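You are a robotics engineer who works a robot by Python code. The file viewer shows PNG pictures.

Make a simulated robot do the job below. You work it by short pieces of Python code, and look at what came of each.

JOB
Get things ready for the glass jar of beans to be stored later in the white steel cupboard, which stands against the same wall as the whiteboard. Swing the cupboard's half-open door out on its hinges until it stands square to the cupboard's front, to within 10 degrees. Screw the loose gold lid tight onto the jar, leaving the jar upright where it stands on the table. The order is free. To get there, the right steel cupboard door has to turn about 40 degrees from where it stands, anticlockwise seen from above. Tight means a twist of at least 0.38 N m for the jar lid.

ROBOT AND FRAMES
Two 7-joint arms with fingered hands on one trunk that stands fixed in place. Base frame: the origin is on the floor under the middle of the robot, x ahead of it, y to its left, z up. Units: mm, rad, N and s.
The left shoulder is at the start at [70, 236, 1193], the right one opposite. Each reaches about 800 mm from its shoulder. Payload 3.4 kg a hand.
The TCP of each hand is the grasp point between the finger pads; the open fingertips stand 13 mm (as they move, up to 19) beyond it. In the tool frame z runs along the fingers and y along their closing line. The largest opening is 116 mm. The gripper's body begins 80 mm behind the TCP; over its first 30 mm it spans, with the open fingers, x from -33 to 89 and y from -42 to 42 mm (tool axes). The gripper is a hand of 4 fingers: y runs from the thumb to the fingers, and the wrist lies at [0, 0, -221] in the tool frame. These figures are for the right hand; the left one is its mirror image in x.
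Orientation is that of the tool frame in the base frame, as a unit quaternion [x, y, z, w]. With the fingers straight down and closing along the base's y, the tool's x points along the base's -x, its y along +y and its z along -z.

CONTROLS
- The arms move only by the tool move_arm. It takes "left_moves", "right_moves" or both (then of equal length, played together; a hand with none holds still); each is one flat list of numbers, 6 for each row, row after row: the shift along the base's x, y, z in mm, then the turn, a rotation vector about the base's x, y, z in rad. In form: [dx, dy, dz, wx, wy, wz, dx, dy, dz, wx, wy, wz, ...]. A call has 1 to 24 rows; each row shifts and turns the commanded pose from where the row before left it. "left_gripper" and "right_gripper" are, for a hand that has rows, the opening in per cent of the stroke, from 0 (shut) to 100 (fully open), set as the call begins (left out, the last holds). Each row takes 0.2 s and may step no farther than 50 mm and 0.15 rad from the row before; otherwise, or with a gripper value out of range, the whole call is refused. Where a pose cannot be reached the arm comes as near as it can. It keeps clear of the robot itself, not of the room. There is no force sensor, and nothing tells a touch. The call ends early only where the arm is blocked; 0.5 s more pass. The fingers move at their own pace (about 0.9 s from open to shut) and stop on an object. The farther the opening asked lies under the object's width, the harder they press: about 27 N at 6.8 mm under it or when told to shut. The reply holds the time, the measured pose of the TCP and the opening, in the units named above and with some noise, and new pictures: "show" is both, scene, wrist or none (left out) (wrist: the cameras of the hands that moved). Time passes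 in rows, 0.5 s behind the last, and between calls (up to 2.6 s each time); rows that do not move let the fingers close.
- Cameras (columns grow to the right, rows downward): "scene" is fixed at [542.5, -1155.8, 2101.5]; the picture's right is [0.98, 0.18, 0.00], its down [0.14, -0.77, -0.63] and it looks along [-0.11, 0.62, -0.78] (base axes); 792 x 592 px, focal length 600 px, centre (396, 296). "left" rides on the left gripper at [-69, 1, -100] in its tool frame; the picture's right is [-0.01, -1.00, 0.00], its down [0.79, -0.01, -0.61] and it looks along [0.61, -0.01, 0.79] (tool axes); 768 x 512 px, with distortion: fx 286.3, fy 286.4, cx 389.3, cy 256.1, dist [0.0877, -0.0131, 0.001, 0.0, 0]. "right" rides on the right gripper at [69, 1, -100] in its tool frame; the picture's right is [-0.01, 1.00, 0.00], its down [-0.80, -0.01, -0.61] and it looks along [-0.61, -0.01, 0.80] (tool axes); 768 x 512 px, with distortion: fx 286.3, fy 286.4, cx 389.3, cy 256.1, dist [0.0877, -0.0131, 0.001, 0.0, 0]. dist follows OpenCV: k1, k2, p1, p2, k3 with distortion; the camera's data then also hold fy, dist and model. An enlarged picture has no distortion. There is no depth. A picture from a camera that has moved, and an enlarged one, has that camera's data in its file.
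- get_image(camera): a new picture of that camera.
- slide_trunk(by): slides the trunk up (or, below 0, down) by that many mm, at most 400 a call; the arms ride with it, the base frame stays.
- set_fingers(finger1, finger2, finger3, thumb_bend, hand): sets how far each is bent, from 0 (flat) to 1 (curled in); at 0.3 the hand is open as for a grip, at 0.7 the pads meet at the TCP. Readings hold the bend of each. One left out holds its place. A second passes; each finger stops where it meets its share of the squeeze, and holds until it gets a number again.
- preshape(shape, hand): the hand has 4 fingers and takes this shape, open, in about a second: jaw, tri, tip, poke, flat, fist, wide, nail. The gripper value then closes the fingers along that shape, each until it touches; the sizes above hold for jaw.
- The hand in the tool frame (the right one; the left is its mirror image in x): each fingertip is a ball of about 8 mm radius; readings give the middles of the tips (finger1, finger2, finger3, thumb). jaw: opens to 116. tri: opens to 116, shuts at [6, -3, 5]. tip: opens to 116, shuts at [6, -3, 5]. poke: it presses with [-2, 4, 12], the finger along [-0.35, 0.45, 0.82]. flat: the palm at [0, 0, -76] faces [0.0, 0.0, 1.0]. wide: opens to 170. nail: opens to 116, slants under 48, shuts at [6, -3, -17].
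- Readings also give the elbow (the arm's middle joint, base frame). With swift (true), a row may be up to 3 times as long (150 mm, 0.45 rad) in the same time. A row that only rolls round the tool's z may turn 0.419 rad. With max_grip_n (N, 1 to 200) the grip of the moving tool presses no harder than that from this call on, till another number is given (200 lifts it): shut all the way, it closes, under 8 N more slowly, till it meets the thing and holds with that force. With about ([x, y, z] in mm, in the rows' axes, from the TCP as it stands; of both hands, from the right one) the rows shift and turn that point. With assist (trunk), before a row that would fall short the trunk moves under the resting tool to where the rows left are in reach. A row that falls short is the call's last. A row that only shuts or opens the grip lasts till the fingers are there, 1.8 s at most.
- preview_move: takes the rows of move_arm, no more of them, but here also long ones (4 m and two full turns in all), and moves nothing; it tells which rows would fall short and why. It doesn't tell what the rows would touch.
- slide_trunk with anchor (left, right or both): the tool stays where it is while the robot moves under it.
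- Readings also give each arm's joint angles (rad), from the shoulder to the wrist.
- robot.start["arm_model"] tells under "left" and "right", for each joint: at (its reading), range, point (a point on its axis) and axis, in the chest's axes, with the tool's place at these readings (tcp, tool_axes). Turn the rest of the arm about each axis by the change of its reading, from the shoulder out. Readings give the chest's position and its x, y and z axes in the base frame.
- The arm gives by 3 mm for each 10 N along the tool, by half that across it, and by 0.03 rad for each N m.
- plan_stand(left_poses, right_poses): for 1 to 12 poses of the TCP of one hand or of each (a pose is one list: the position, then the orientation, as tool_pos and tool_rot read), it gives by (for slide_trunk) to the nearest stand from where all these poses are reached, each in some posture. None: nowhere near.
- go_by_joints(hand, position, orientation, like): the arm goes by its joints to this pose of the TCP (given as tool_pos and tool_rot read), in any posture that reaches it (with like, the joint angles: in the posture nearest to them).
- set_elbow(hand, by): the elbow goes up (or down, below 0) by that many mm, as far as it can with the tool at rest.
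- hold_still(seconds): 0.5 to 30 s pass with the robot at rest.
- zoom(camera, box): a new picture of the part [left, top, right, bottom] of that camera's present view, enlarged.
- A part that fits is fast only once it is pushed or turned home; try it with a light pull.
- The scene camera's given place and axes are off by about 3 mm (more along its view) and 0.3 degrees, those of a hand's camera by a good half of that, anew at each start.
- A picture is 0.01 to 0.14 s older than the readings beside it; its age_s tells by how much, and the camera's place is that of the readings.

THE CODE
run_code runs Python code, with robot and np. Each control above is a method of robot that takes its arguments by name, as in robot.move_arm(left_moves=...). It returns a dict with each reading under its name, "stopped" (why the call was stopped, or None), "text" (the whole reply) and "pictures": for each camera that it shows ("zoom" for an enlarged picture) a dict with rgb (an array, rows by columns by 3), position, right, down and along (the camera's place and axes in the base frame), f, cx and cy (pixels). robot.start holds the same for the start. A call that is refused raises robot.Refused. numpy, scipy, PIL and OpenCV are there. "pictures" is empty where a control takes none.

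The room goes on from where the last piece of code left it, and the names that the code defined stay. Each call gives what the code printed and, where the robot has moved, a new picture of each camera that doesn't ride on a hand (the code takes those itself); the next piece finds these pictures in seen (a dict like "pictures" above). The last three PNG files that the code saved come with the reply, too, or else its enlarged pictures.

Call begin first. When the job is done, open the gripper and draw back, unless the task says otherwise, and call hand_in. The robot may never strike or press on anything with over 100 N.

Request:
begin()

```text
The code runs in /workdir/runs/start0.
clock: 0.0
left_tool_pos: [411.4, -13.4, 1270.0]
left_tool_rot: [-0.001, 1.0, -0.001, 0.0]
left_finger_gap: 115.7
left_shape: jaw
left_bend: [0.3, 0.3, 0.3, 0.3]
left_fingertips: [[-19.2, 65.9, 5.5], [19.1, 65.9, 6.0], [19.4, -65.4, 5.3], [-19.4, -66.2, 5.0]]
left_joint angles: [2.285, 0.106, -1.557, 1.152, -0.93, 1.915, -0.405]
left_elbow: [277.1, 236.4, 1372.1]
right_tool_pos: [312.1, -332.3, 1240.5]
right_tool_rot: [0.0, 1.0, 0.0, 0.0]
right_finger_gap: 115.9
right_shape: jaw
right_bend: [0.3, 0.3, 0.3, 0.3]
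right_fingertips: [[18.7, 66.5, 5.0], [-18.8, 66.2, 5.3], [-19.0, -65.9, 5.1], [19.0, -65.6, 5.4]]
right_joint angles: [0.305, 2.231, 0.278, 1.946, -0.724, 1.819, 2.049]
right_elbow: [43.5, -446.1, 1367.3]
trunk travel left (down, up): [-700.0, 240.0]
chest position: [1.4, -2.2, 1193.8]
chest axes: [[1.0, 0.0002, -0.0019], [-0.0002, 1.0, 0.0013], [0.0019, -0.0013, 1.0]]
at 0 s; pictures: scene
```

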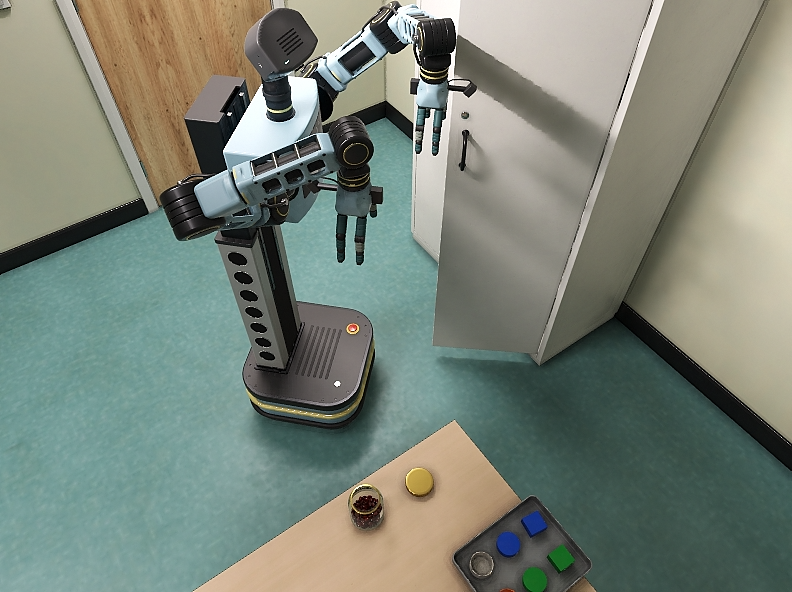

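```python
import numpy as np, cv2
from PIL import Image
print(robot.start.keys())
print(robot.start['arm_model'])
for k,v in robot.start['pictures'].items():
    print(k,{a:b for a,b in v.items() if a!='rgb'})
def save(p,name):
    Image.fromarray(np.asarray(p['rgb']).astype(np.uint8)).save(name)
r=robot.get_image(camera='left'); print(r['text']); L0=r['pictures']['left']; save(L0,'l.png')
r=robot.get_image(camera='right'); R0=r['pictures']['right']; save(R0,'r.png')
r=robot.zoom(camera='scene',box=[320,430,480,550]); Z0=r['pictures']['zoom']; save(Z0,'z.png')
print({a:b for a,b in Z0.items() if a!='rgb'}, Z0['rgb'].shape)
print({a:b for a,b in L0.items() if a!='rgb'})
```

```text
dict_keys(['stopped', 'text', 'clock', 'left_tool_pos', 'left_tool_rot', 'left_finger_gap', 'left_shape', 'left_bend', 'left_fingertips', 'left_joint angles', 'left_elbow', 'right_tool_pos', 'right_tool_rot', 'right_finger_gap', 'right_shape', 'right_bend', 'right_fingertips', 'right_joint angles', 'right_elbow', 'trunk travel left (down, up)', 'chest position', 'chest axes', 'pictures', 'arm_model'])
{'left': {'at': [2.28551, 0.10699, -1.55753, 1.15174, -0.93113, 1.9141, -0.40439], 'range': [[-1.15192, 2.96706], [-0.40143, 2.56563], [-2.56563, 2.56563], [0.03491, 2.51327], [-2.86234, 2.86234], [-2.00713, 2.00713], [-3.00197, 3.00197]], 'point': [[67.7, 170.7, 0.0], [67.7, 237.6, -0.1], [129.2, 246.5, 53.5], [274.8, 238.6, 180.8], [329.6, 169.1, 230.0], [406.2, -9.3, 300.2], [406.4, -9.4, 245.2]], 'axis': [[0.0, -1.0, 0.0013], [-0.6568, 0.001, 0.7541], [-0.7498, -0.1076, -0.6529], [0.6578, -0.0141, -0.7531], [-0.3708, 0.8642, -0.34], [0.9187, 0.395, 0.0024], [-0.0036, 0.0024, 1.0]], 'slides': [False, False, False, False, False, False, False], 'tcp': [407.0, -9.8, 78.7], 'tool_axes': [[-1.0, -0.0017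, -0.0036], [-0.0017, 1.0, -0.0024], [0.0036, -0.0024, -1.0]]}, 'right': {'at': [0.30631, 2.2314, 0.27768, 1.94691, -0.72414, 1.81933, 2.04919], 'range': [[-1.15192, 2.96706], [-0.40143, 2.56563], [-2.56563, 2.56563], [0.03491, 2.51327], [-2.86234, 2.86234], [-2.00713, 2.00713], [-3.00197, 3.00197]], 'point': [[67.7, -167.6, 0.4], [67.7, -234.5, 0.5], [52.4, -299.3, 48.6], [41.2, -445.5, 175.0], [128.7, -421.3, 219.9], [306.1, -329.1, 271.1], [306.3, -329.2, 216.1]], 'axis': [[0.0, -1.0, 0.0013], [-0.9529, -0.0004, -0.3034], [-0.1861, -0.7889, 0.5857], [-0.4915, 0.5909, 0.6397], [0.8597, 0.4467, 0.2478], [-0.4605, 0.8877, -0.0028], [0.003, -0.0016, -1.0]], 'slides': [False, False, False, False, False, False, False], 'tcp': [306.8, -329.5, 49.6], 'tool_axes': [[-1.0, -0.0001, -0.003], [-0.0001, 1.0, -0.0016], [0.003, -0.0016, -1.0]]}}
scene {'position': array([  542.5, -1155.8,  2101.5]), 'right': array([0.9833, 0.1821, 0.    ]), 'down': array([ 0.142 , -0.7669, -0.6259]), 'along': array([-0.114 ,  0.6154, -0.7799]), 'f': 600.5, 'cx': 396.0, 'cy': 296.0, 'age_s': 0.08}
right {'position': array([ 243.3, -331.9, 1341.1]), 'right': array([9.5e-03, 1.0e+00, 3.0e-04]), 'down': array([ 0.7956, -0.0077,  0.6059]), 'along': array([ 0.6058, -0.0056, -0.7956]), 'f': 286.3, 'cx': 389.3, 'cy': 256.1, 'fy': 286.4, 'dist': array([ 0.0877, -0.0131,  0.001 ,  0.    ,  0.    ]), 'model': 'radial', 'age_s': 0.038}
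left {'position': array([ 479. ,  -11.8, 1370.3]), 'right': array([ 1.000e-02, -9.999e-01, -5.000e-04]), 'down': array([-0.7946, -0.0083,  0.6071]), 'along': array([-0.6071, -0.0057, -0.7947]), 'f': 286.3, 'cx': 389.3, 'cy': 256.1, 'fy': 286.4, 'dist': array([ 0.0877, -0.0131,  0.001 ,  0.    ,  0.    ]), 'model': 'radial', 'age_s': 0.047}
taken
{'position': array([  542.5, -1155.8,  2101.5]), 'right': array([0.9833, 0.1821, 0.    ]), 'down': array([ 0.142 , -0.7669, -0.6259]), 'along': array([-0.114 ,  0.6154, -0.7799]), 'f': 2962.6, 'cx': 376.3, 'cy': -661.1, 'age_s': 0.08} (592, 792, 3)
{'position': array([ 479. ,  -11.8, 1370.3]), 'right': array([ 1.000e-02, -9.999e-01, -5.000e-04]), 'down': array([-0.7946, -0.0083,  0.6071]), 'along': array([-0.6071, -0.0057, -0.7947]), 'f': 286.3, 'cx': 389.3, 'cy': 256.1, 'fy': 286.4, 'dist': array([ 0.0877, -0.0131,  0.001 ,  0.    ,  0.    ]), 'model': 'radial', 'age_s': 0.047}
at 0 s; pictures: l.png, r.png, z.png
```

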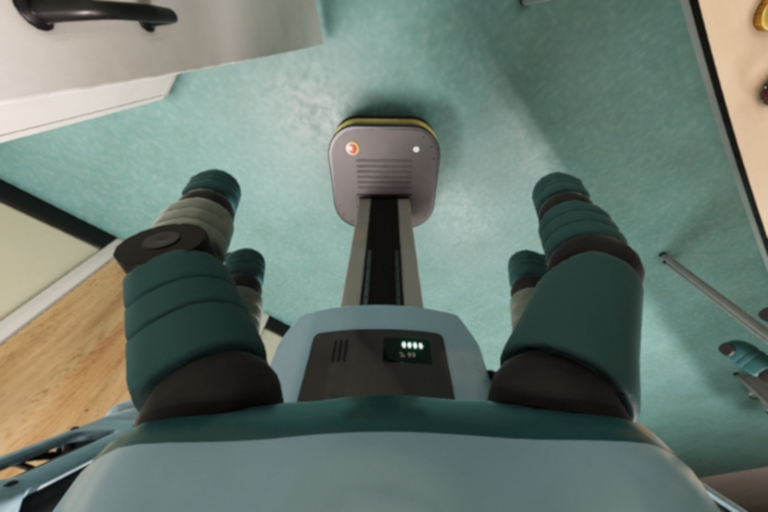

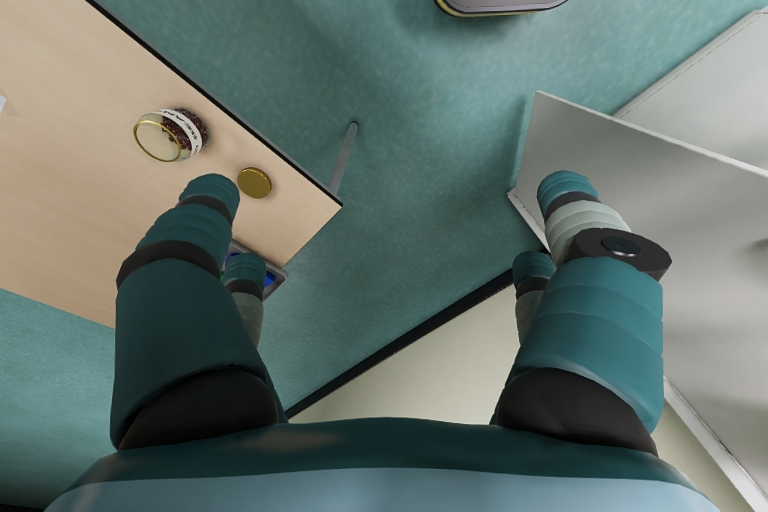

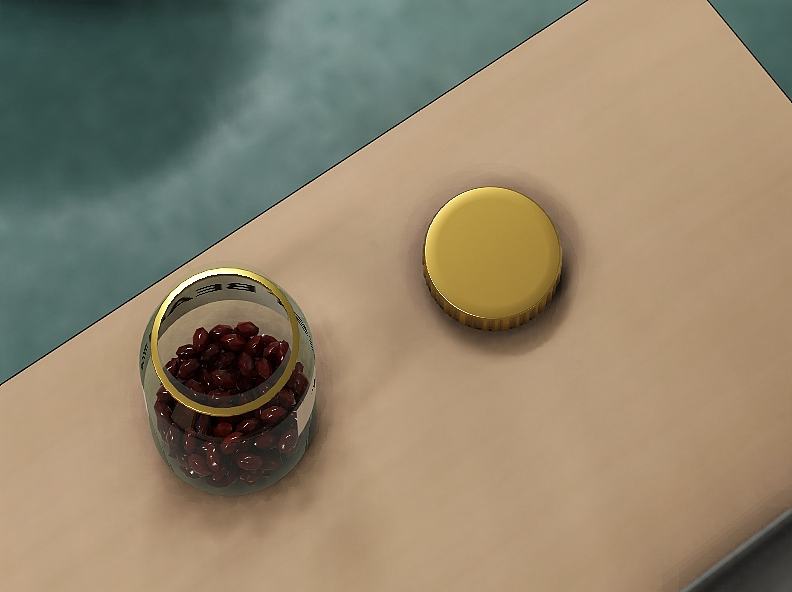

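```python
from scipy.spatial.transform import Rotation as Rot
np.set_printoptions(precision=3,suppress=True,linewidth=160)
S0=robot.start['pictures']['scene']
def ray(p,u,v):
    fx=p['f']; fy=p.get('fy',fx)
    if p.get('dist') is not None:
        K=np.array([[fx,0,p['cx']],[0,fy,p['cy']],[0,0,1.]])
        x,y=cv2.undistortPointsIter(np.array([[[u,v]]],float),K,np.array(p['dist'],float),None,None,(3,100,1e-9))[0,0]
    else:
        x=(u-p['cx'])/fx; y=(v-p['cy'])/fy
    d=np.array(p['along'])+x*np.array(p['right'])+y*np.array(p['down'])
    return np.array(p['position'],float), d/np.linalg.norm(d)
def proj(p,P):
    P=np.atleast_2d(np.array(P,float))-p['position']
    z=P@p['along']; x=P@p['right']/z; y=P@p['down']/z
    if p.get('dist') is not None:
        k1,k2,p1,p2,k3=p['dist']; r2=x*x+y*y; f=1+k1*r2+k2*r2**2+k3*r2**3
        x,y=x*f+2*p1*x*y+p2*(r2+2*x*x), y*f+p1*(r2+2*y*y)+2*p2*x*y
    return np.stack([p['f']*x+p['cx'],p.get('fy',p['f'])*y+p['cy']],1)
def onz(p,u,v,z):
    o,d=ray(p,u,v); return o+d*(z-o[2])/d[2]
def tri(*obs):
    A=np.zeros((3,3));b=np.zeros(3);rs=[]
    for p,u,v in obs:
        o,d=ray(p,u,v); M=np.eye(3)-np.outer(d,d); A+=M;b+=M@o; rs.append((o,M))
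    X=np.linalg.solve(A,b); return X,[round(float(np.linalg.norm(M@(X-o))),1) for o,M in rs]
print('lid',tri((Z0,493,252),(R0,253,183)))
print('jar top',tri((Z0,226,342),(R0,157,138)))
print('table corner',tri((S0,455,420),(R0,342,206)))
print('door low free',tri((S0,433,346),(R0,537,91),(L0,323,42)))
print('cupb front right low',tri((S0,541,364),(R0,508,194)), onz(S0,541,364,0))
print('cupb back right low', onz(S0,615,316,0))
print('front left', onz(S0,412,238,0))
Za=robot.zoom(camera='scene',box=[400,80,540,185])['pictures']['zoom']; save(Za,'a.png')
Zb=robot.zoom(camera='scene',box=[400,200,640,380])['pictures']['zoom']; save(Zb,'b.png')
Zc=robot.zoom(camera='scene',box=[380,0,792,309])['pictures']['zoom']; save(Zc,'c.png')
```

```text
lid (array([ 496.178, -622.01 ,  753.042]), [3.0, 3.0])
jar top (array([ 389.947, -712.609,  828.783]), [4.2, 4.2])
table corner (array([ 558.488, -444.021,  735.601]), [2.5, 2.5])
door low free (array([437.836, 226.269,  58.472]), [2.5, 1.7, 1.7])
cupb front right low (array([885.939, 258.117,  -4.466]), [3.2, 3.2]) [887.11  258.399   0.   ]
cupb back right low [1196.862  566.531    0.   ]
front left [245.973 872.316   0.   ]
at 0 s; pictures: a.png, b.png, c.png
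```

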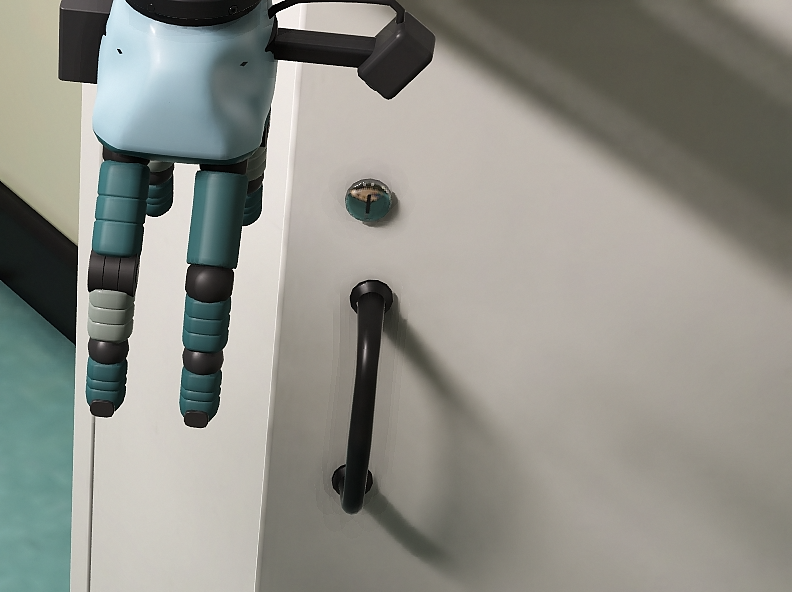

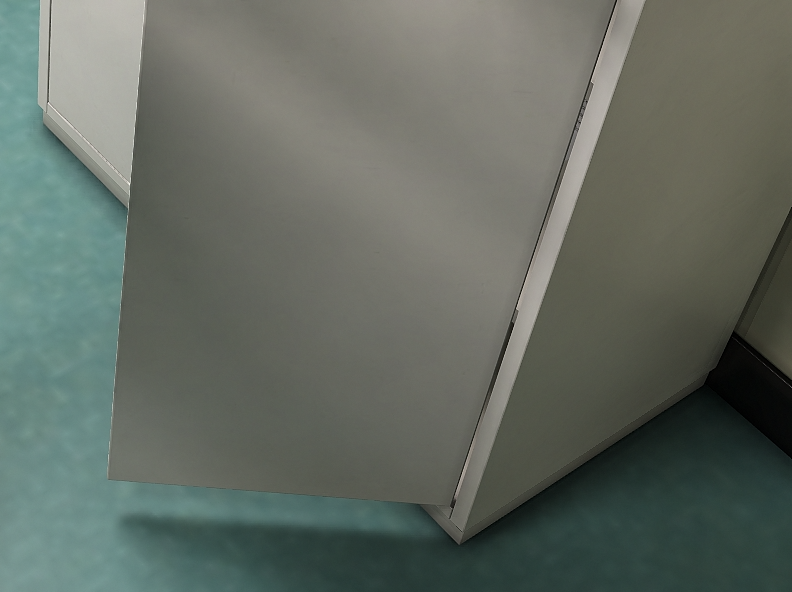

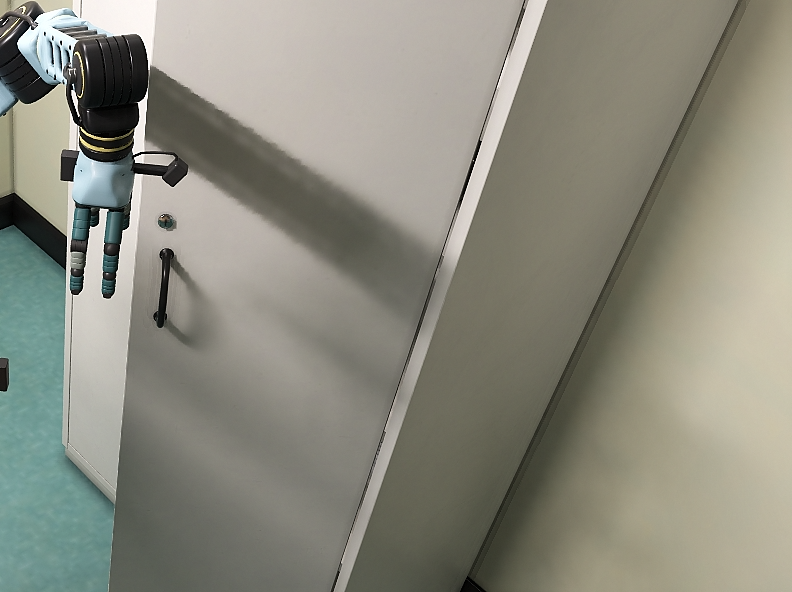

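```python
print('handle top foot',tri((Za,371,298),(L0,38,15)))
print('handle low foot',tri((Za,352,481),(L0,149,25)))
for nm,uv in dict(FR=(460,544),BR=(705,384),FL=(43,122),Fm=(128,209),Fm2=(421,505)).items():
    print(nm,onz(Zb,*uv,0))
for nm,uv in dict(free=(108,479),hinge=(450,506)).items():
    print(nm,onz(Zb,*uv,58),onz(Zb,*uv,66))
Zd=robot.zoom(camera='right',box=[480,0,768,220])['pictures']['zoom']; save(Zd,'a.png')
Ze=robot.zoom(camera='left',box=[0,0,340,226])['pictures']['zoom']; save(Ze,'b.png')
Zf=robot.zoom(camera='right',box=[110,80,300,210])['pictures']['zoom']; save(Zf,'c.png')
AM=robot.start['arm_model']
def fk(hand,q,chest=None,axes=None):
    m=AM[hand]; R=np.eye(3); t=np.zeros(3); pts=[]; axs=[]
    for i in range(7):
        p=np.array(m['point'][i]); a=np.array(m['axis'][i]); a=a/np.linalg.norm(a)
        pts.append(R@p+t); axs.append(R@a)
        Ri=Rot.from_rotvec(a*(q[i]-m['at'][i])).as_matrix()
        t=R@(p-Ri@p)+t; R=R@Ri
    P=R@np.array(m['tcp'])+t; Rt=R@np.array(m['tool_axes']).T
    pts=np.array(pts); axs=np.array(axs)
    if chest is not None:
        C=np.eye(3) if axes is None else np.array(axes).T
        P=C@P+chest; Rt=C@Rt; pts=pts@C.T+chest; axs=axs@C.T
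    return P,Rt,pts,axs
s=robot.start
for h in ('left','right'):
    print(fk(h,s[h+'_joint angles'],np.array(s['chest position']),s['chest axes'])[:3])
```

```text
handle top foot (array([ 477.64 ,  217.5  , 1109.839]), [2.0, 2.0])
handle low foot (array([476.172, 220.639, 996.97 ]), [3.7, 3.7])
FR [881.055 250.351   0.   ]
BR [1192.102  561.404    0.   ]
FL [248.139 878.856   0.   ]
Fm [395.829 730.594   0.   ]
Fm2 [830.44  299.935   0.   ]
free [437.782 227.679  58.   ] [438.192 222.263  66.   ]
hinge [857.677 264.782  58.   ] [856.443 259.221  66.   ]
(array([ 407.973,  -12.329, 1271.456]), array([[-1.,  0., -0.],
       [ 0.,  1., -0.],
       [ 0., -0., -1.]]), array([[  69.066,  168.514, 1193.893],
       [  69.052,  235.414, 1193.88 ],
       [ 130.686,  244.176, 1247.349],
       [ 276.578,  235.948, 1374.294],
       [ 331.418,  166.304, 1423.246],
       [ 407.988,  -12.301, 1492.958],
       [ 407.986,  -12.284, 1437.958]]))
(array([ 308.627, -331.684, 1242.299]), array([[-1.   , -0.   ,  0.001],
       [-0.   ,  1.   ,  0.001],
       [-0.001,  0.001, -1.   ]]), array([[  69.134, -169.787, 1193.853],
       [  69.148, -236.687, 1193.867],
       [  54.023, -301.573, 1241.906],
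       [  43.271, -447.983, 1368.102],
       [ 130.881, -423.883, 1412.84 ],
       [ 308.412, -331.802, 1463.801],
       [ 308.492, -331.773, 1408.801]]))
at 0 s; pictures: a.png, b.png, c.png
```

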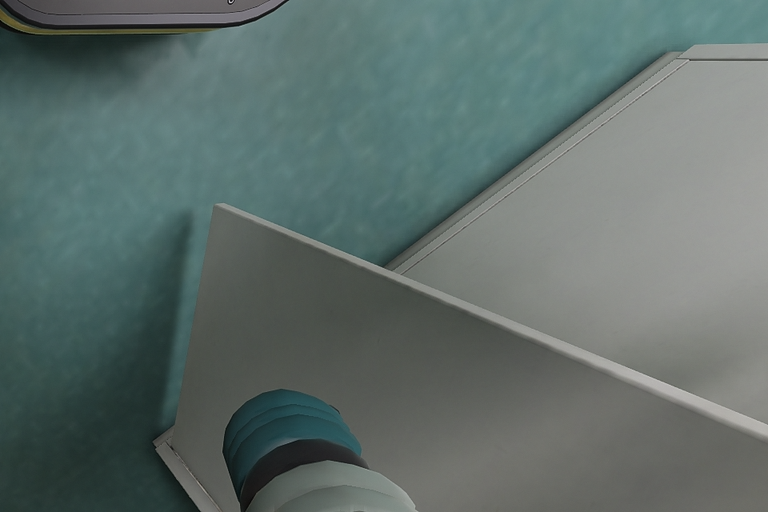

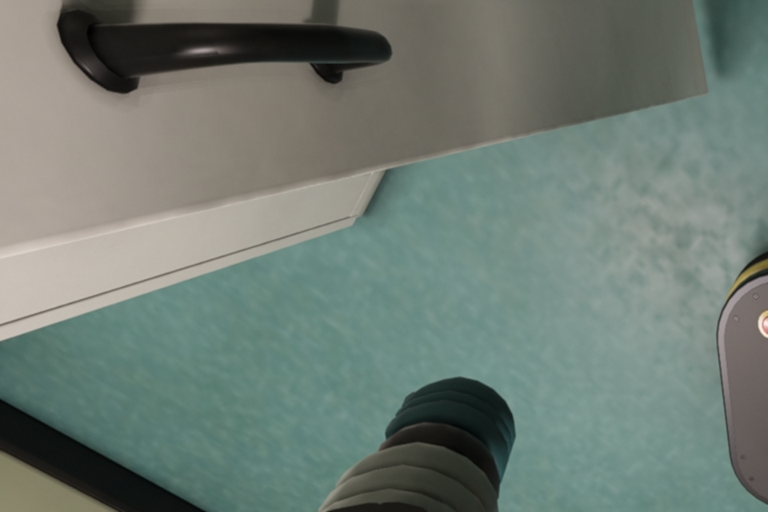

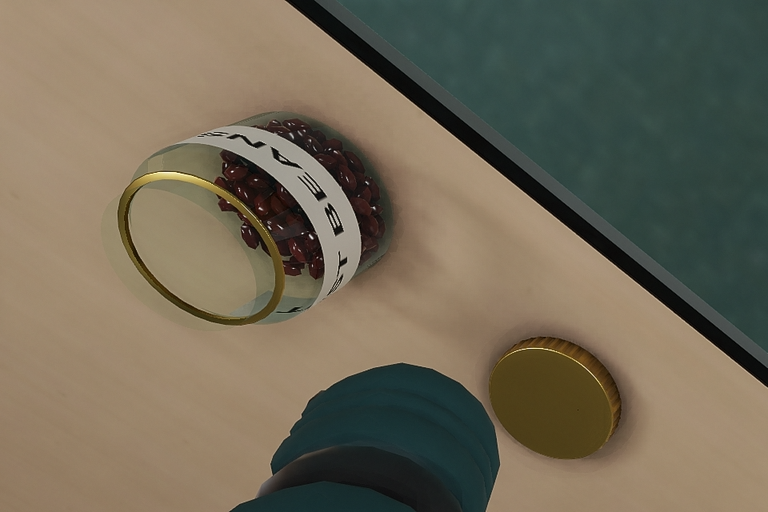

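```python
from scipy.optimize import least_squares
CH=np.array([1.4,-2.2,1193.8])
def ik(hand,P,Rm,q0,chest=CH,w=0.5,qref=None):
    lo,hi=np.array(AM[hand]['range']).T
    qref=np.array(q0 if qref is None else qref)
    def f(q):
        p,R,_,_=fk(hand,q,chest)
        return np.r_[p-P,300*Rot.from_matrix(R@Rm.T).as_rotvec(),w*(q-qref)]
    r=least_squares(f,np.clip(q0,lo+0.031,hi-0.031),bounds=(lo+0.03,hi-0.03),max_nfev=60)
    return r.x,np.linalg.norm(r.fun[:6])
def margin(hand,q):
    lo,hi=np.array(AM[hand]['range']).T
    return np.minimum(q-lo,hi-q)
H=np.array([861.,268.])
def doorpose(ang,z,tilt,sgn,rad=398,yawoff=0):
    a=np.radians(ang); d=np.array([np.cos(a),np.sin(a),0])
    P=np.r_[H,z]+rad*d
    b=a+np.radians(yawoff); d=np.array([np.cos(b),np.sin(b),0])
    tz=-d*np.cos(tilt)+np.array([0,0,-1.])*np.sin(tilt)
    ty=sgn*np.cross([0,0,1.],-d)
    return P,np.stack([np.cross(ty,tz),ty,tz],1)
rng=np.random.default_rng(0)
import time
t0=time.time()
for hand in ('left','right'):
  for z,tilt in ((900,0.6),(900,0.9),(1230,0.6),(1230,0.0)):
    for sgn in (1,-1):
        best=None
        for k in range(4):
            lo,hi=np.array(AM[hand]['range']).T
            q=np.array(s[hand+'_joint angles']) if k==0 else rng.uniform(lo,hi)*0.7
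            qs=[];err=0
            for ang in (185,195,205,215,226):
                P,Rm=doorpose(ang,z,tilt,sgn)
                q,e=ik(hand,P,Rm,q); qs.append(q); err=max(err,e)
                if e>5:break
            sc=min(margin(hand,q).min() for q in qs)-err
            if best is None or sc>best[0]: best=(sc,qs,k)
        print(hand,z,tilt,sgn,round(best[0],2),best[2],best[1][0],best[1][-1])
print(time.time()-t0)
```

```text
left 900 0.6 1 -16.71 1 [-0.363  0.255 -0.218  2.357  2.832  1.057 -1.066] [-0.363  0.255 -0.218  2.357  2.832  1.057 -1.066]
left 900 0.6 -1 -38.42 0 [ 1.953  0.816 -2.536  2.347 -2.832  1.244 -2.6  ] [ 1.953  0.816 -2.536  2.347 -2.832  1.244 -2.6  ]
left 900 0.9 1 0.08 2 [ 1.01   1.203 -1.441  2.317 -2.653  1.236 -0.185] [ 1.196 -0.316 -1.371  0.707 -2.692  1.661  0.229]
left 900 0.9 -1 0.06 2 [ 0.659  1.159 -1.07   2.317  0.454 -1.294 -0.305] [ 1.121 -0.337 -1.204  0.707  0.25  -1.684  0.165]
left 1230 0.6 1 -7.04 0 [ 2.261  1.228 -1.617  2.384 -1.888  1.497 -0.34 ] [ 1.963 -0.371 -1.571  0.7   -2.218  1.938  0.032]
left 1230 0.6 -1 -7.0 3 [ 1.186  0.889 -0.476  2.384  0.919 -1.977 -0.593] [ 1.963 -0.371 -1.571  0.699  0.923 -1.938  0.032]
left 1230 0.0 1 -60.76 0 [ 2.035  1.184 -1.788  2.483 -2.824  1.408 -0.006] [ 2.035  1.184 -1.788  2.483 -2.824  1.408 -0.006]
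left 1230 0.0 -1 -60.75 2 [ 1.973  1.189 -1.724  2.483  0.311 -1.414 -0.028] [ 1.973  1.189 -1.724  2.483  0.311 -1.414 -0.028]
right 900 0.6 1 -19.83 1 [ 0.9   -0.371 -1.571  1.206 -0.067 -1.465 -0.049] [ 0.9   -0.371 -1.571  1.206 -0.067 -1.465 -0.049]
right 900 0.6 -1 -21.31 2 [ 0.765 -0.371 -1.45   1.217 -0.23  -1.45   2.972] [ 0.765 -0.371 -1.45   1.217 -0.23  -1.45   2.972]
right 900 0.9 1 -24.03 1 [ 1.13  -0.371 -1.57   1.167  0.462 -1.44  -0.082] [ 1.13  -0.371 -1.57   1.167  0.462 -1.44  -0.082]
right 900 0.9 -1 -24.94 2 [ 1.027 -0.371 -1.472  1.172  0.331 -1.472  2.972] [ 1.027 -0.371 -1.472  1.172  0.331 -1.472  2.972]
right 1230 0.6 1 -19.15 2 [ 2.213 -0.371 -1.57   1.223  1.241 -1.468 -0.026] [ 2.213 -0.371 -1.57   1.223  1.241 -1.468 -0.026]
right 1230 0.6 -1 -19.06 3 [ 2.213 -0.371 -1.571  1.222 -1.9    1.468 -0.026] [ 2.213 -0.371 -1.571  1.222 -1.9    1.468 -0.026]
right 1230 0.0 1 -21.25 3 [ 1.775 -0.371 -1.571  1.497  0.209 -1.732  0.062] [ 1.775 -0.371 -1.571  1.497  0.209 -1.732  0.062]
right 1230 0.0 -1 -31.05 1 [ 1.327 -0.371 -1.367  1.549  2.832  1.706 -0.287] [ 1.327 -0.371 -1.367  1.549  2.832  1.706 -0.287]
31.261603593826294
at 0 s; pictures: none, as the robot has not moved
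```

```python
last=dict(robot.start)
def upd(r):
    global last
    for k,v in r.items(): last[k]=v
    return r
def pose(h): return np.array(last[h+'_tool_pos'],float), Rot.from_quat(last[h+'_tool_rot']).as_matrix()
def rows(P0,R0_,P1,R1,step=30,rstep=0.1,n=None):
    dP=np.array(P1,float)-P0; w=Rot.from_matrix(R1@R0_.T).as_rotvec()
    if n is None: n=max(1,int(np.ceil(max(np.linalg.norm(dP)/step,np.linalg.norm(w)/rstep))))
    return [list(np.r_[dP/n,w/n])]*n
def flat(rs): return [float(x) for r in rs for x in r]
def st(h,r=None):
    r=r or last
    P,Rm=pose(h)
    print(f"t={last['clock']} {h} P={P} z={Rm[:,2]} y={Rm[:,1]} gap={last[h+'_finger_gap']} q={np.array(last[h+'_joint angles'])} elbow={last[h+'_elbow']} stopped={last['stopped']}")
def play(h,rs,grip=None,show=None,**kw):
    r=None
    for i in range(0,len(rs),24):
        a={h+'_moves':flat(rs[i:i+24])}
        if grip is not None and i==0: a[h+'_gripper']=grip
        if show and i+24>=len(rs): a['show']=show
        r=upd(robot.move_arm(**a,**kw))
        if r['stopped']: print('STOPPED',r['stopped']); break
    return r
def goto(h,P,Rm=None,step=30,rstep=0.1,**kw):
    P0,R0_=pose(h)
    return play(h,rows(P0,R0_,P,R0_ if Rm is None else Rm,step,rstep),**kw)
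def Rz(a): return Rot.from_euler('z',a,degrees=True).as_matrix()
def Ry(a): return Rot.from_euler('y',a,degrees=True).as_matrix()
def Rx(a): return Rot.from_euler('x',a,degrees=True).as_matrix()
RD=np.diag([-1.,1,-1])
def Rpush(yaw,tilt=15): return Rz(yaw)@Ry(-(90-tilt))@RD
wps=[([300,20,1250],RD),([290,330,1200],RD),([330,400,1060],Rz(-20)@Ry(-35)@RD),([420,340,1000],Rpush(-40)),([475,270,1000],Rpush(-40))]
for ang in (195,205,215,226):
    a=np.radians(ang); wps.append((np.r_[H+385*np.array([np.cos(a),np.sin(a)])+15*np.array([np.sin(a),-np.cos(a)]),1000],Rpush(-40)))
P0,R0_=pose('left'); rr=[]; q=np.array(last['left_joint angles'])
for P,Rm in wps:
    rr+=rows(P0,R0_,P,Rm,n=1)
    for f in (0.33,0.66,1):
        q,e=ik('left',P0+(np.array(P)-P0)*f,Rot.from_rotvec(f*Rot.from_matrix(Rm@R0_.T).as_rotvec()).as_matrix()@R0_,q)
    print(np.array(P),q,round(e,1),fk('left',q,CH)[2][[3,5]].round().tolist())
    P0,R0_=np.array(P,float),Rm
print(robot.preview_move(left_moves=flat(rr))['text'])
```

```text
[ 300   20 1250] [ 2.355  0.371 -1.472  1.72  -0.769  1.797 -0.088] 0.0 [[255.0, 308.0, 1383.0], [300.0, 20.0, 1472.0]]
[ 290  330 1200] [ 2.937  1.325 -2.243  2.123 -0.958  1.977 -0.749] 26.8 [[104.0, 495.0, 1276.0], [306.0, 313.0, 1413.0]]
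[ 330  400 1060] [ 2.194  2.291 -1.748  2.431 -1.505  1.471 -1.731] 0.0 [[-57.0, 459.0, 1096.0], [211.0, 443.0, 1241.0]]
[ 420  340 1000] [ 2.53   2.536 -2.437  2.112 -1.223  0.991 -2.66 ] 0.0 [[-36.0, 406.0, 1005.0], [256.0, 478.0, 1057.0]]
[ 475  270 1000] [ 2.17   1.866 -2.536  2.162 -0.597  0.275 -2.972] 4.8 [[29.0, 502.0, 1138.0], [309.0, 407.0, 1062.0]]
[ 485.236  182.844 1000.   ] [ 1.894  1.481 -2.413  2.261 -1.151 -0.198 -2.271] 0.0 [[117.0, 506.0, 1187.0], [321.0, 320.0, 1057.0]]
[ 505.732  118.887 1000.   ] [ 1.911  1.13  -2.45   2.234 -0.781 -0.463 -2.451] 0.0 [[202.0, 475.0, 1217.0], [342.0, 256.0, 1057.0]]
[ 537.023   59.46  1000.   ] [ 1.855  0.833 -2.364  2.11  -0.594 -0.591 -2.452] 0.0 [[266.0, 424.0, 1230.0], [373.0, 197.0, 1057.0]]
[ 582.766    1.474 1000.   ] [ 1.796  0.572 -2.275  1.879 -0.467 -0.59  -2.422] 0.0 [[309.0, 365.0, 1230.0], [419.0, 139.0, 1057.0]]
left hand would fall short: row 2, 3, 6, 7, 8, 9 (row 2: joint 1, 6 at its end (1 is at the shoulder); short by 29.0 mm and 0.0 rad; another posture of the arm reaches the last pose; with assist the robot looks for a place from which the rows are in reach)
left fingertips at the last pose, as now bent (base frame): [[632.0, 47.0, 1018.0], [624.0, 54.0, 981.0], [539.0, -48.0, 981.0], [547.0, -54.0, 1018.0]]
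at 0 s; pictures: scene
```

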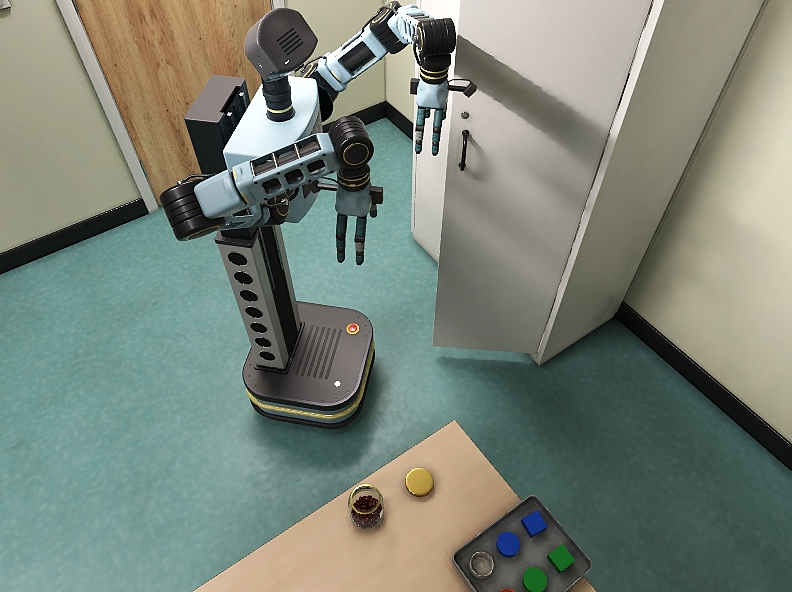

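```python
def pv(h,wps,verbose=True):
    P0,R0_=pose(h); rr=[]
    for P,Rm in wps:
        rr+=rows(P0,R0_,P,Rm,n=1); P0,R0_=np.array(P,float),Rm
    t=robot.preview_move(**{h+'_moves':flat(rr)})['text']
    return t.split('\n')[0]
def ikpath(h,wps,q=None,chest=None):
    P0,R0_=pose(h); q=np.array(last[h+'_joint angles']); chest=np.array(last['chest position']) if chest is None else chest
    for P,Rm in wps:
        for f in (0.33,0.66,1):
            q,e=ik(h,P0+(np.array(P)-P0)*f,Rot.from_rotvec(f*Rot.from_matrix(Rm@R0_.T).as_rotvec()).as_matrix()@R0_,q,chest)
        print(np.array(P).round(),q,round(e,1),fk(h,q,chest)[2][[3,5]].round().tolist())
        P0,R0_=np.array(P,float),Rm
def arc(ang,z,rad=385,off=15):
    a=np.radians(ang); return np.r_[H+rad*np.array([np.cos(a),np.sin(a)])+off*np.array([np.sin(a),-np.cos(a)]),z]
for roll in (0,45,90,-45,-90):
    Rp=Rpush(-40,25)@Rz(roll)
    wps=[([310,40,1150],RD),([300,200,980],RD),([310,330,900],RD),([420,340,880],Rp),([475,270,880],Rp)]+[(arc(a,880),Rp) for a in (195,205,215,226)]
    print(roll,'camera side',-Rp[:,0],pv('left',wps))
    if roll in (0,90,-90): ikpath('left',wps)
```

```text
0 camera side [ 0.324 -0.272  0.906] left hand would fall short: row 2, 3 (row 2: joint 4 at its end (1 is at the shoulder); short by 12.0 mm and 0.0 rad; another posture of the arm reaches the last pose; with assist the robot looks for a place from which the rows are in reach)
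[ 310   40 1150] [ 2.219  0.499 -1.585  2.015 -0.928  1.595 -0.052] 0.0 [[271.0, 341.0, 1347.0], [310.0, 40.0, 1372.0]]
[300 200 980] [ 1.963  1.182 -1.936  2.483 -1.467  1.464 -0.303] 7.0 [[192.0, 478.0, 1233.0], [309.0, 199.0, 1202.0]]
[310 330 900] [ 1.768  1.666 -2.046  2.382 -1.788  1.396 -0.831] 0.0 [[71.0, 510.0, 1180.0], [310.0, 330.0, 1122.0]]
[420 340 880] [ 2.048  2.048 -2.536  2.03  -0.834  0.483 -2.972] 26.3 [[-19.0, 486.0, 1121.0], [261.0, 464.0, 1003.0]]
[475 270 880] [ 1.92   1.601 -2.536  2.09  -0.568  0.073 -2.972] 38.8 [[85.0, 509.0, 1174.0], [315.0, 388.0, 1015.0]]
[485. 183. 880.] [ 1.523  1.241 -2.299  2.044 -1.147 -0.315 -2.291] 0.0 [[177.0, 487.0, 1169.0], [331.0, 312.0, 974.0]]
[506. 119. 880.] [ 1.57   0.97  -2.344  2.01  -0.793 -0.475 -2.479] 0.0 [[241.0, 449.0, 1174.0], [352.0, 248.0, 974.0]]
[537.  59. 880.] [ 1.564  0.716 -2.305  1.885 -0.593 -0.543 -2.512] 0.0 [[289.0, 399.0, 1173.0], [383.0, 189.0, 974.0]]
[583.   1. 880.] [ 1.539  0.472 -2.249  1.648 -0.457 -0.504 -2.498] 0.0 [[322.0, 340.0, 1168.0], [429.0, 131.0, 974.0]]
45 camera side [-0.226 -0.734  0.641] left hand would fall short: row 2, 3 (row 2: joint 4 at its end (1 is at the shoulder); short by 12.0 mm and 0.0 rad; another posture of the arm reaches the last pose; with assist the robot looks for a place from which the rows are in reach)
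90 camera side [-0.643 -0.766  0.   ] left hand would fall short: row 2, 3, 4 (row 2: joint 4 at its end (1 is at the shoulder); short by 12.0 mm and 0.0 rad; another posture of the arm reaches the last pose; with assist the robot looks for a place from which the rows are in reach)
[ 310   40 1150] [ 2.219  0.499 -1.585  2.015 -0.928  1.595 -0.052] 0.0 [[271.0, 341.0, 1347.0], [310.0, 40.0, 1372.0]]
[300 200 980] [ 1.963  1.182 -1.936  2.483 -1.467  1.464 -0.303] 7.0 [[192.0, 478.0, 1233.0], [309.0, 199.0, 1202.0]]
[310 330 900] [ 1.768  1.666 -2.046  2.382 -1.788  1.396 -0.831] 0.0 [[71.0, 510.0, 1180.0], [310.0, 330.0, 1122.0]]
[420 340 880] [ 1.378  1.729 -2.156  1.929 -2.832 -0.436 -2.397] 0.0 [[47.0, 509.0, 1182.0], [266.0, 469.0, 974.0]]
[475 270 880] [ 1.368  1.485 -2.11   1.948 -2.323 -0.25  -2.792] 0.0 [[113.0, 506.0, 1169.0], [321.0, 399.0, 974.0]]
[485. 183. 880.] [ 0.106  1.202 -0.707  2.044 -2.391  0.135 -2.935] 0.0 [[103.0, 484.0, 1080.0], [331.0, 312.0, 974.0]]
[506. 119. 880.] [ 0.172  0.924 -0.704  2.01  -2.534  0.355 -2.936] 0.0 [[122.0, 442.0, 1020.0], [352.0, 248.0, 974.0]]
[537.  59. 880.] [ 0.296  0.675 -0.764  1.885 -2.625  0.483 -2.953] 0.0 [[155.0, 391.0, 984.0], [383.0, 188.0, 974.0]]
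[583.   1. 880.] [ 0.463  0.443 -0.838  1.648 -2.664  0.521 -2.972] 0.0 [[201.0, 333.0, 973.0], [429.0, 130.0, 974.0]]
-45 camera side [0.683 0.35  0.641] left hand would fall short: row 2, 3, 5, 6, 7, 8, 9 (row 2: joint 4 at its end (1 is at the shoulder); short by 12.0 mm and 0.0 rad; another posture of the arm reaches the last pose; with assist the robot looks for a place from which the rows are in reach)
-90 camera side [0.643 0.766 0.   ] left hand would fall short: row 2, 3 (row 2: joint 4 at its end (1 is at the shoulder); short by 12.0 mm and 0.0 rad; another posture of the arm reaches the last pose; with assist the robot looks for a place from which the rows are in reach)
[ 310   40 1150] [ 2.219  0.499 -1.585  2.015 -0.928  1.595 -0.052] 0.0 [[271.0, 341.0, 1347.0], [310.0, 40.0, 1372.0]]
[300 200 980] [ 1.963  1.182 -1.936  2.483 -1.467  1.464 -0.303] 7.0 [[192.0, 478.0, 1233.0], [309.0, 199.0, 1202.0]]
[310 330 900] [ 1.768  1.666 -2.046  2.382 -1.788  1.396 -0.831] 0.0 [[71.0, 510.0, 1180.0], [310.0, 330.0, 1122.0]]
[420 340 880] [ 1.848  1.825 -2.536  1.929 -0.056  0.421 -2.103] 0.0 [[24.0, 504.0, 1156.0], [266.0, 469.0, 974.0]]
[475 270 880] [ 1.657  1.461 -2.42   1.948  0.923  0.275 -2.873] 0.0 [[120.0, 505.0, 1176.0], [321.0, 399.0, 974.0]]
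[485. 183. 880.] [ 0.108  1.203 -0.71   2.044  0.751 -0.134 -2.934] 0.0 [[103.0, 484.0, 1081.0], [331.0, 312.0, 974.0]]
[506. 119. 880.] [ 0.173  0.925 -0.706  2.01   0.607 -0.354 -2.936] 0.0 [[122.0, 442.0, 1021.0], [352.0, 248.0, 974.0]]
[537.  59. 880.] [ 0.297  0.676 -0.765  1.884  0.517 -0.483 -2.952] 0.0 [[155.0, 391.0, 984.0], [383.0, 189.0, 974.0]]
[583.   1. 880.] [ 0.463  0.443 -0.839  1.648  0.478 -0.52  -2.972] 0.0 [[201.0, 333.0, 973.0], [429.0, 131.0, 974.0]]
at 0 s; pictures: scene
```

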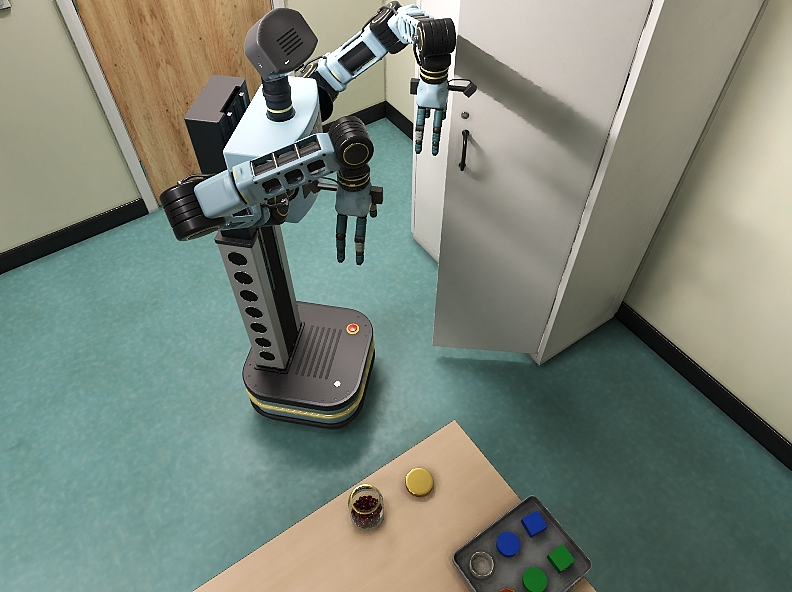

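```python
Rp=Rpush(-40,25)@Rz(-90)
R1=Rz(50)@RD
wps=[([330,0,1150],Rz(15)@RD),([320,80,880],R1),([305,200,840],R1),([305,330,840],R1),([410,350,860],Rp)]
full=wps+[([475,270,860],Rp)]+[(arc(a,860),Rp) for a in (195,205,215,226)]
t=pv('left',full); print(t)
if 'short' not in t:
    for i,(P,Rm) in enumerate(wps[:4]):
        r=goto('left',P,Rm,grip=0 if i==0 else None); st('left')
        if r['stopped']: break
    save(robot.get_image(camera='left')['pictures']['left'],'l.png')
```

```text
every row is in reach
t=2.6 left P=[ 330.8    0.3 1150.8] z=[-0.003  0.006 -1.   ] y=[-0.26   0.966  0.006] gap=49.0 q=[ 2.288  0.342 -1.679  1.854 -0.881  1.532  0.152] elbow=[273.4, 299.2, 1364.6] stopped=None
t=5.4 left P=[316.3  81.5 880.9] z=[ 0.005  0.003 -1.   ] y=[-0.764  0.645 -0.003] gap=0.0 q=[ 2.018  0.41  -2.286  2.251 -1.56   0.92   0.99 ] elbow=[310.0, 326.2, 1289.7] stopped=None
t=7.0 left P=[306.5 199.3 839.1] z=[ 0.003 -0.005 -1.   ] y=[-0.765  0.643 -0.005] gap=0.0 q=[ 1.681  1.077 -2.201  2.384 -1.944  1.166  0.668] elbow=[220.9, 465.7, 1188.1] stopped=None
t=8.6 left P=[302.8 334.7 839.4] z=[ 0.002  0.001 -1.   ] y=[-0.767  0.642 -0.001] gap=0.0 q=[ 1.714  1.623 -2.203  2.33  -1.929  1.227  0.073] elbow=[80.2, 509.9, 1175.1] stopped=None
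at 9 s; pictures: scene, l.png
```

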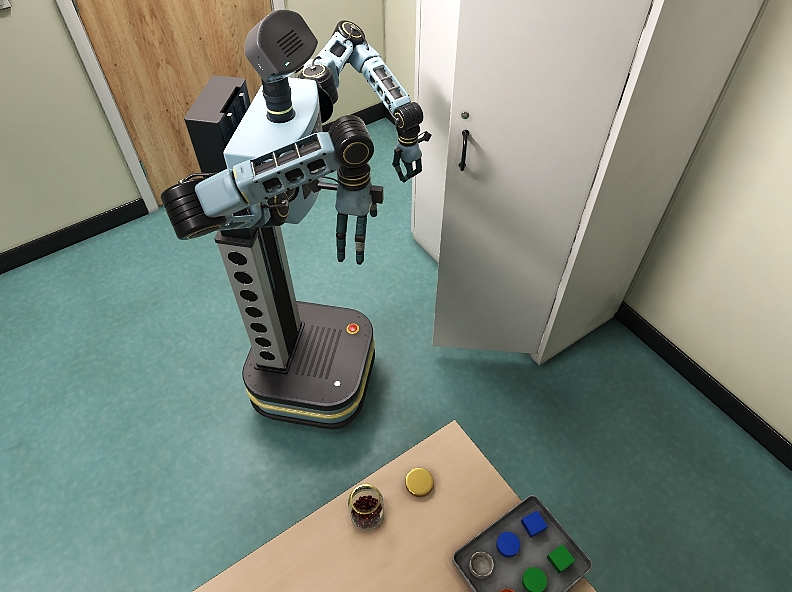

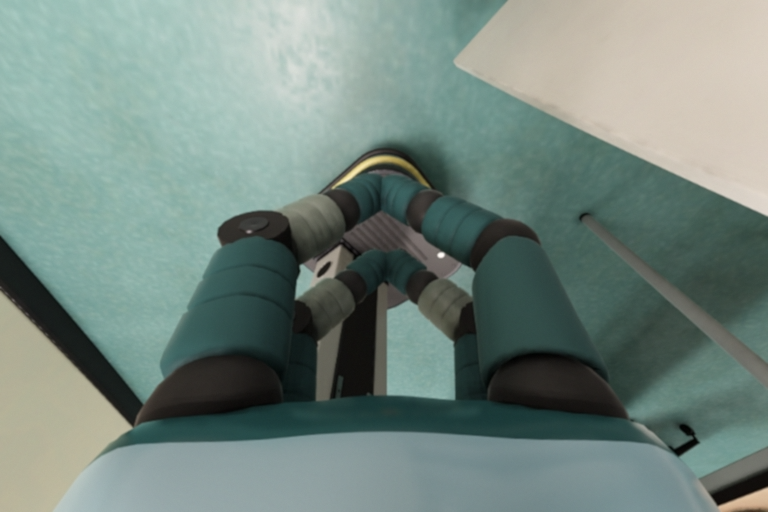

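```python
r=goto('left',[420,345,860],Rp); st('left')
L1=robot.get_image(camera='left')['pictures']['left']
im=np.array(L1['rgb']).copy()
for z in range(60,1300,40):
    for P,c in (([438,224,z],(255,0,0)),([437,239,z],(0,0,255))):
        u,v=proj(L1,P)[0]
        if abs(u)<2000 and abs(v)<2000: cv2.circle(im,(int(u),int(v)),2,c,-1)
Image.fromarray(im).save('l.png')
```

```text
t=11.8 left P=[422.5 342.  860.9] z=[ 0.692 -0.583 -0.426] y=[-0.328  0.272 -0.905] gap=0.0 q=[ 1.819  1.749 -2.58   1.883  0.175  0.433 -2.314] elbow=[45.5, 508.8, 1156.6] stopped=None
at 12 s; pictures: scene, l.png
```

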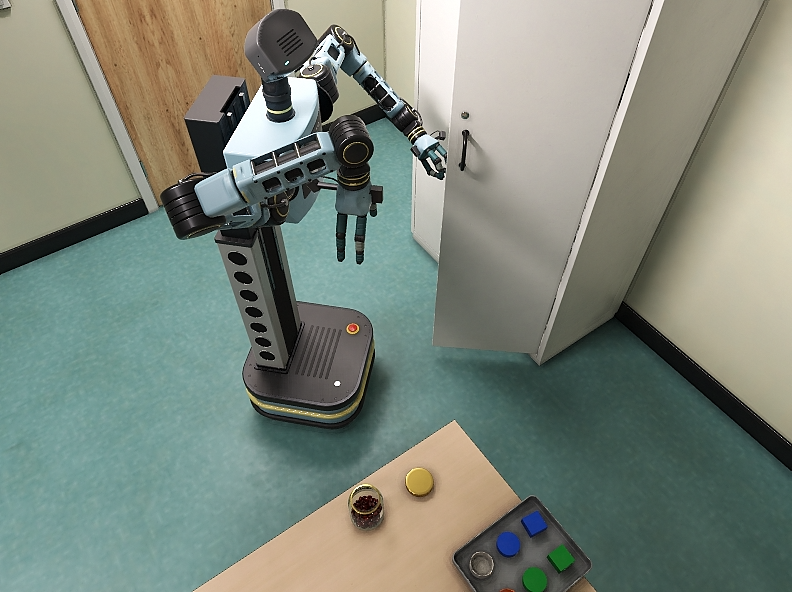

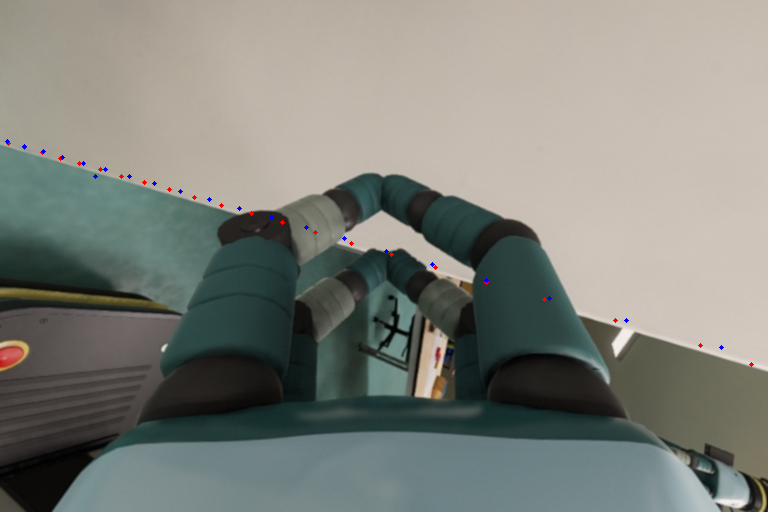

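```python
def pushpt(ang): return arc(ang,860,rad=372,off=-(33-8*(ang-185)/40))
def path(h,pts,Rm=None):
    P0,R0_=pose(h); rr=[]
    for P in pts:
        rr+=rows(P0,R0_,P,R0_ if Rm is None else Rm,n=1); P0=np.array(P,float); R0_=R0_ if Rm is None else Rm
    return rr
print(pushpt(183),pushpt(185),pushpt(225))
r=goto('left',pushpt(182),Rp,step=20); st('left')
angs=list(np.arange(182.5,187,0.5))+list(np.arange(187,204,1.0))+[203.8,204.4,204.8,205]
r=play('left',path('left',[pushpt(a) for a in angs],Rp)); st('left')
def door_look():
    Z=robot.zoom(camera='scene',box=[400,250,600,450])['pictures']['zoom']; save(Z,'a.png'); return Z
Zg=door_look()
save(robot.get_image(camera='left')['pictures']['left'],'l.png')
```

```text
[491.258 215.177 860.   ] [493.292 202.704 860.   ] [615.634 -12.721 860.   ]
t=13.9 left P=[491.6 223.1 860.6] z=[ 0.694 -0.583 -0.422] y=[-0.323  0.272 -0.907] gap=0.0 q=[ 0.489  1.34  -1.169  1.946  0.962  0.08  -3.03 ] elbow=[119.9, 497.8, 1114.9] stopped=None
t=21.2 left P=[533.9  82.2 860. ] z=[ 0.694 -0.583 -0.422] y=[-0.323  0.272 -0.907] gap=0.0 q=[ 0.459  0.852 -1.012  1.873  0.332 -0.332 -2.59 ] elbow=[173.1, 423.8, 1018.8] stopped=None
at 21 s; pictures: scene, a.png, l.png
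```

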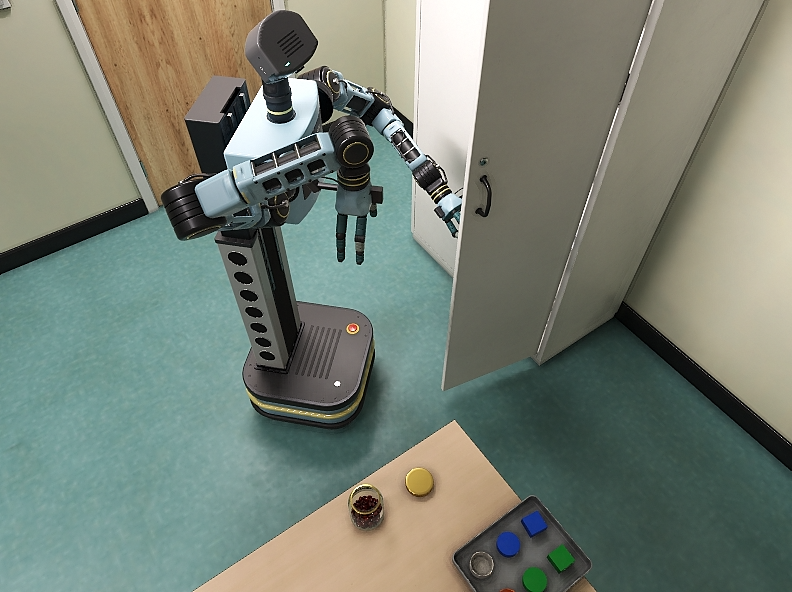

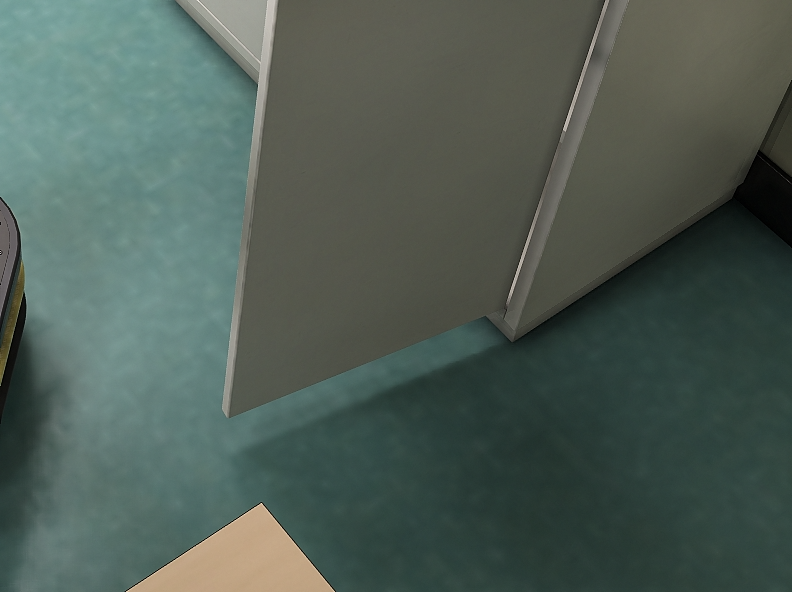

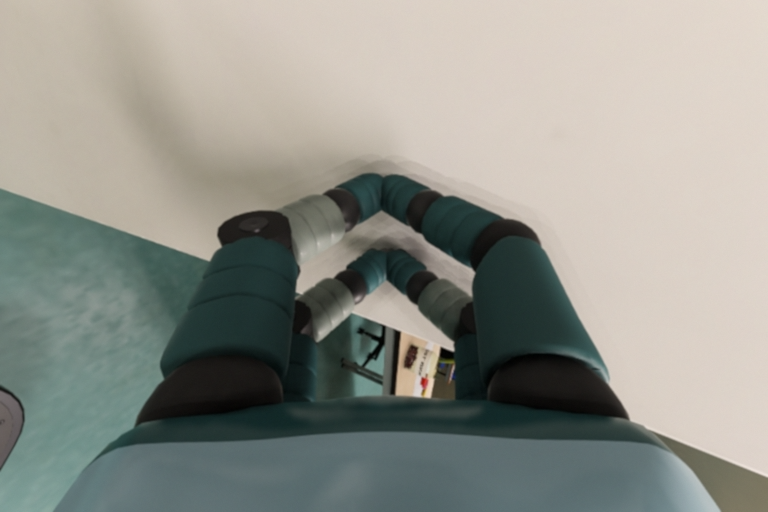

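```python
a=onz(Zg,230,417,60); b=onz(Zg,504,309,60); c=onz(Zg,223,409,60)
print(a,b,c,np.degrees(np.arctan2(*(a-b)[1::-1]))%360, np.linalg.norm(a-b), np.linalg.norm(a-c))
print('start',onz(Zb,108,479,60),onz(Zb,450,506,60))
```

```text
[511.996  26.168  60.   ] [857.702 260.926  60.   ] [501.384  36.341  60.   ] 214.1791852367406 417.8798871005059 14.700736875225326
start [437.885 226.325  60.   ] [857.368 263.392  60.   ]
at 21 s; pictures: none, as the robot has not moved
```

```python
P0,_=pose('left')
def turned(deg): return np.r_[H,0]+Rz(deg)@(P0-np.r_[H,0])
ds=[0.4,1.0]+list(np.arange(1.8,9.9,0.8))+[10.2,10.5,10.7,10.8]
print(pv('left',[(turned(5),Rp),(turned(11),Rp)]))
r=play('left',path('left',[turned(d) for d in ds],Rp)); st('left')
Zg=door_look()
```

```text
every row is in reach
t=25.1 left P=[574.8  23.8 859.1] z=[ 0.694 -0.583 -0.422] y=[-0.323  0.272 -0.907] gap=0.0 q=[ 0.606  0.623 -1.093  1.676  0.326 -0.389 -2.599] elbow=[215.7, 371.8, 1000.5] stopped=None
at 25 s; pictures: scene, a.png
```

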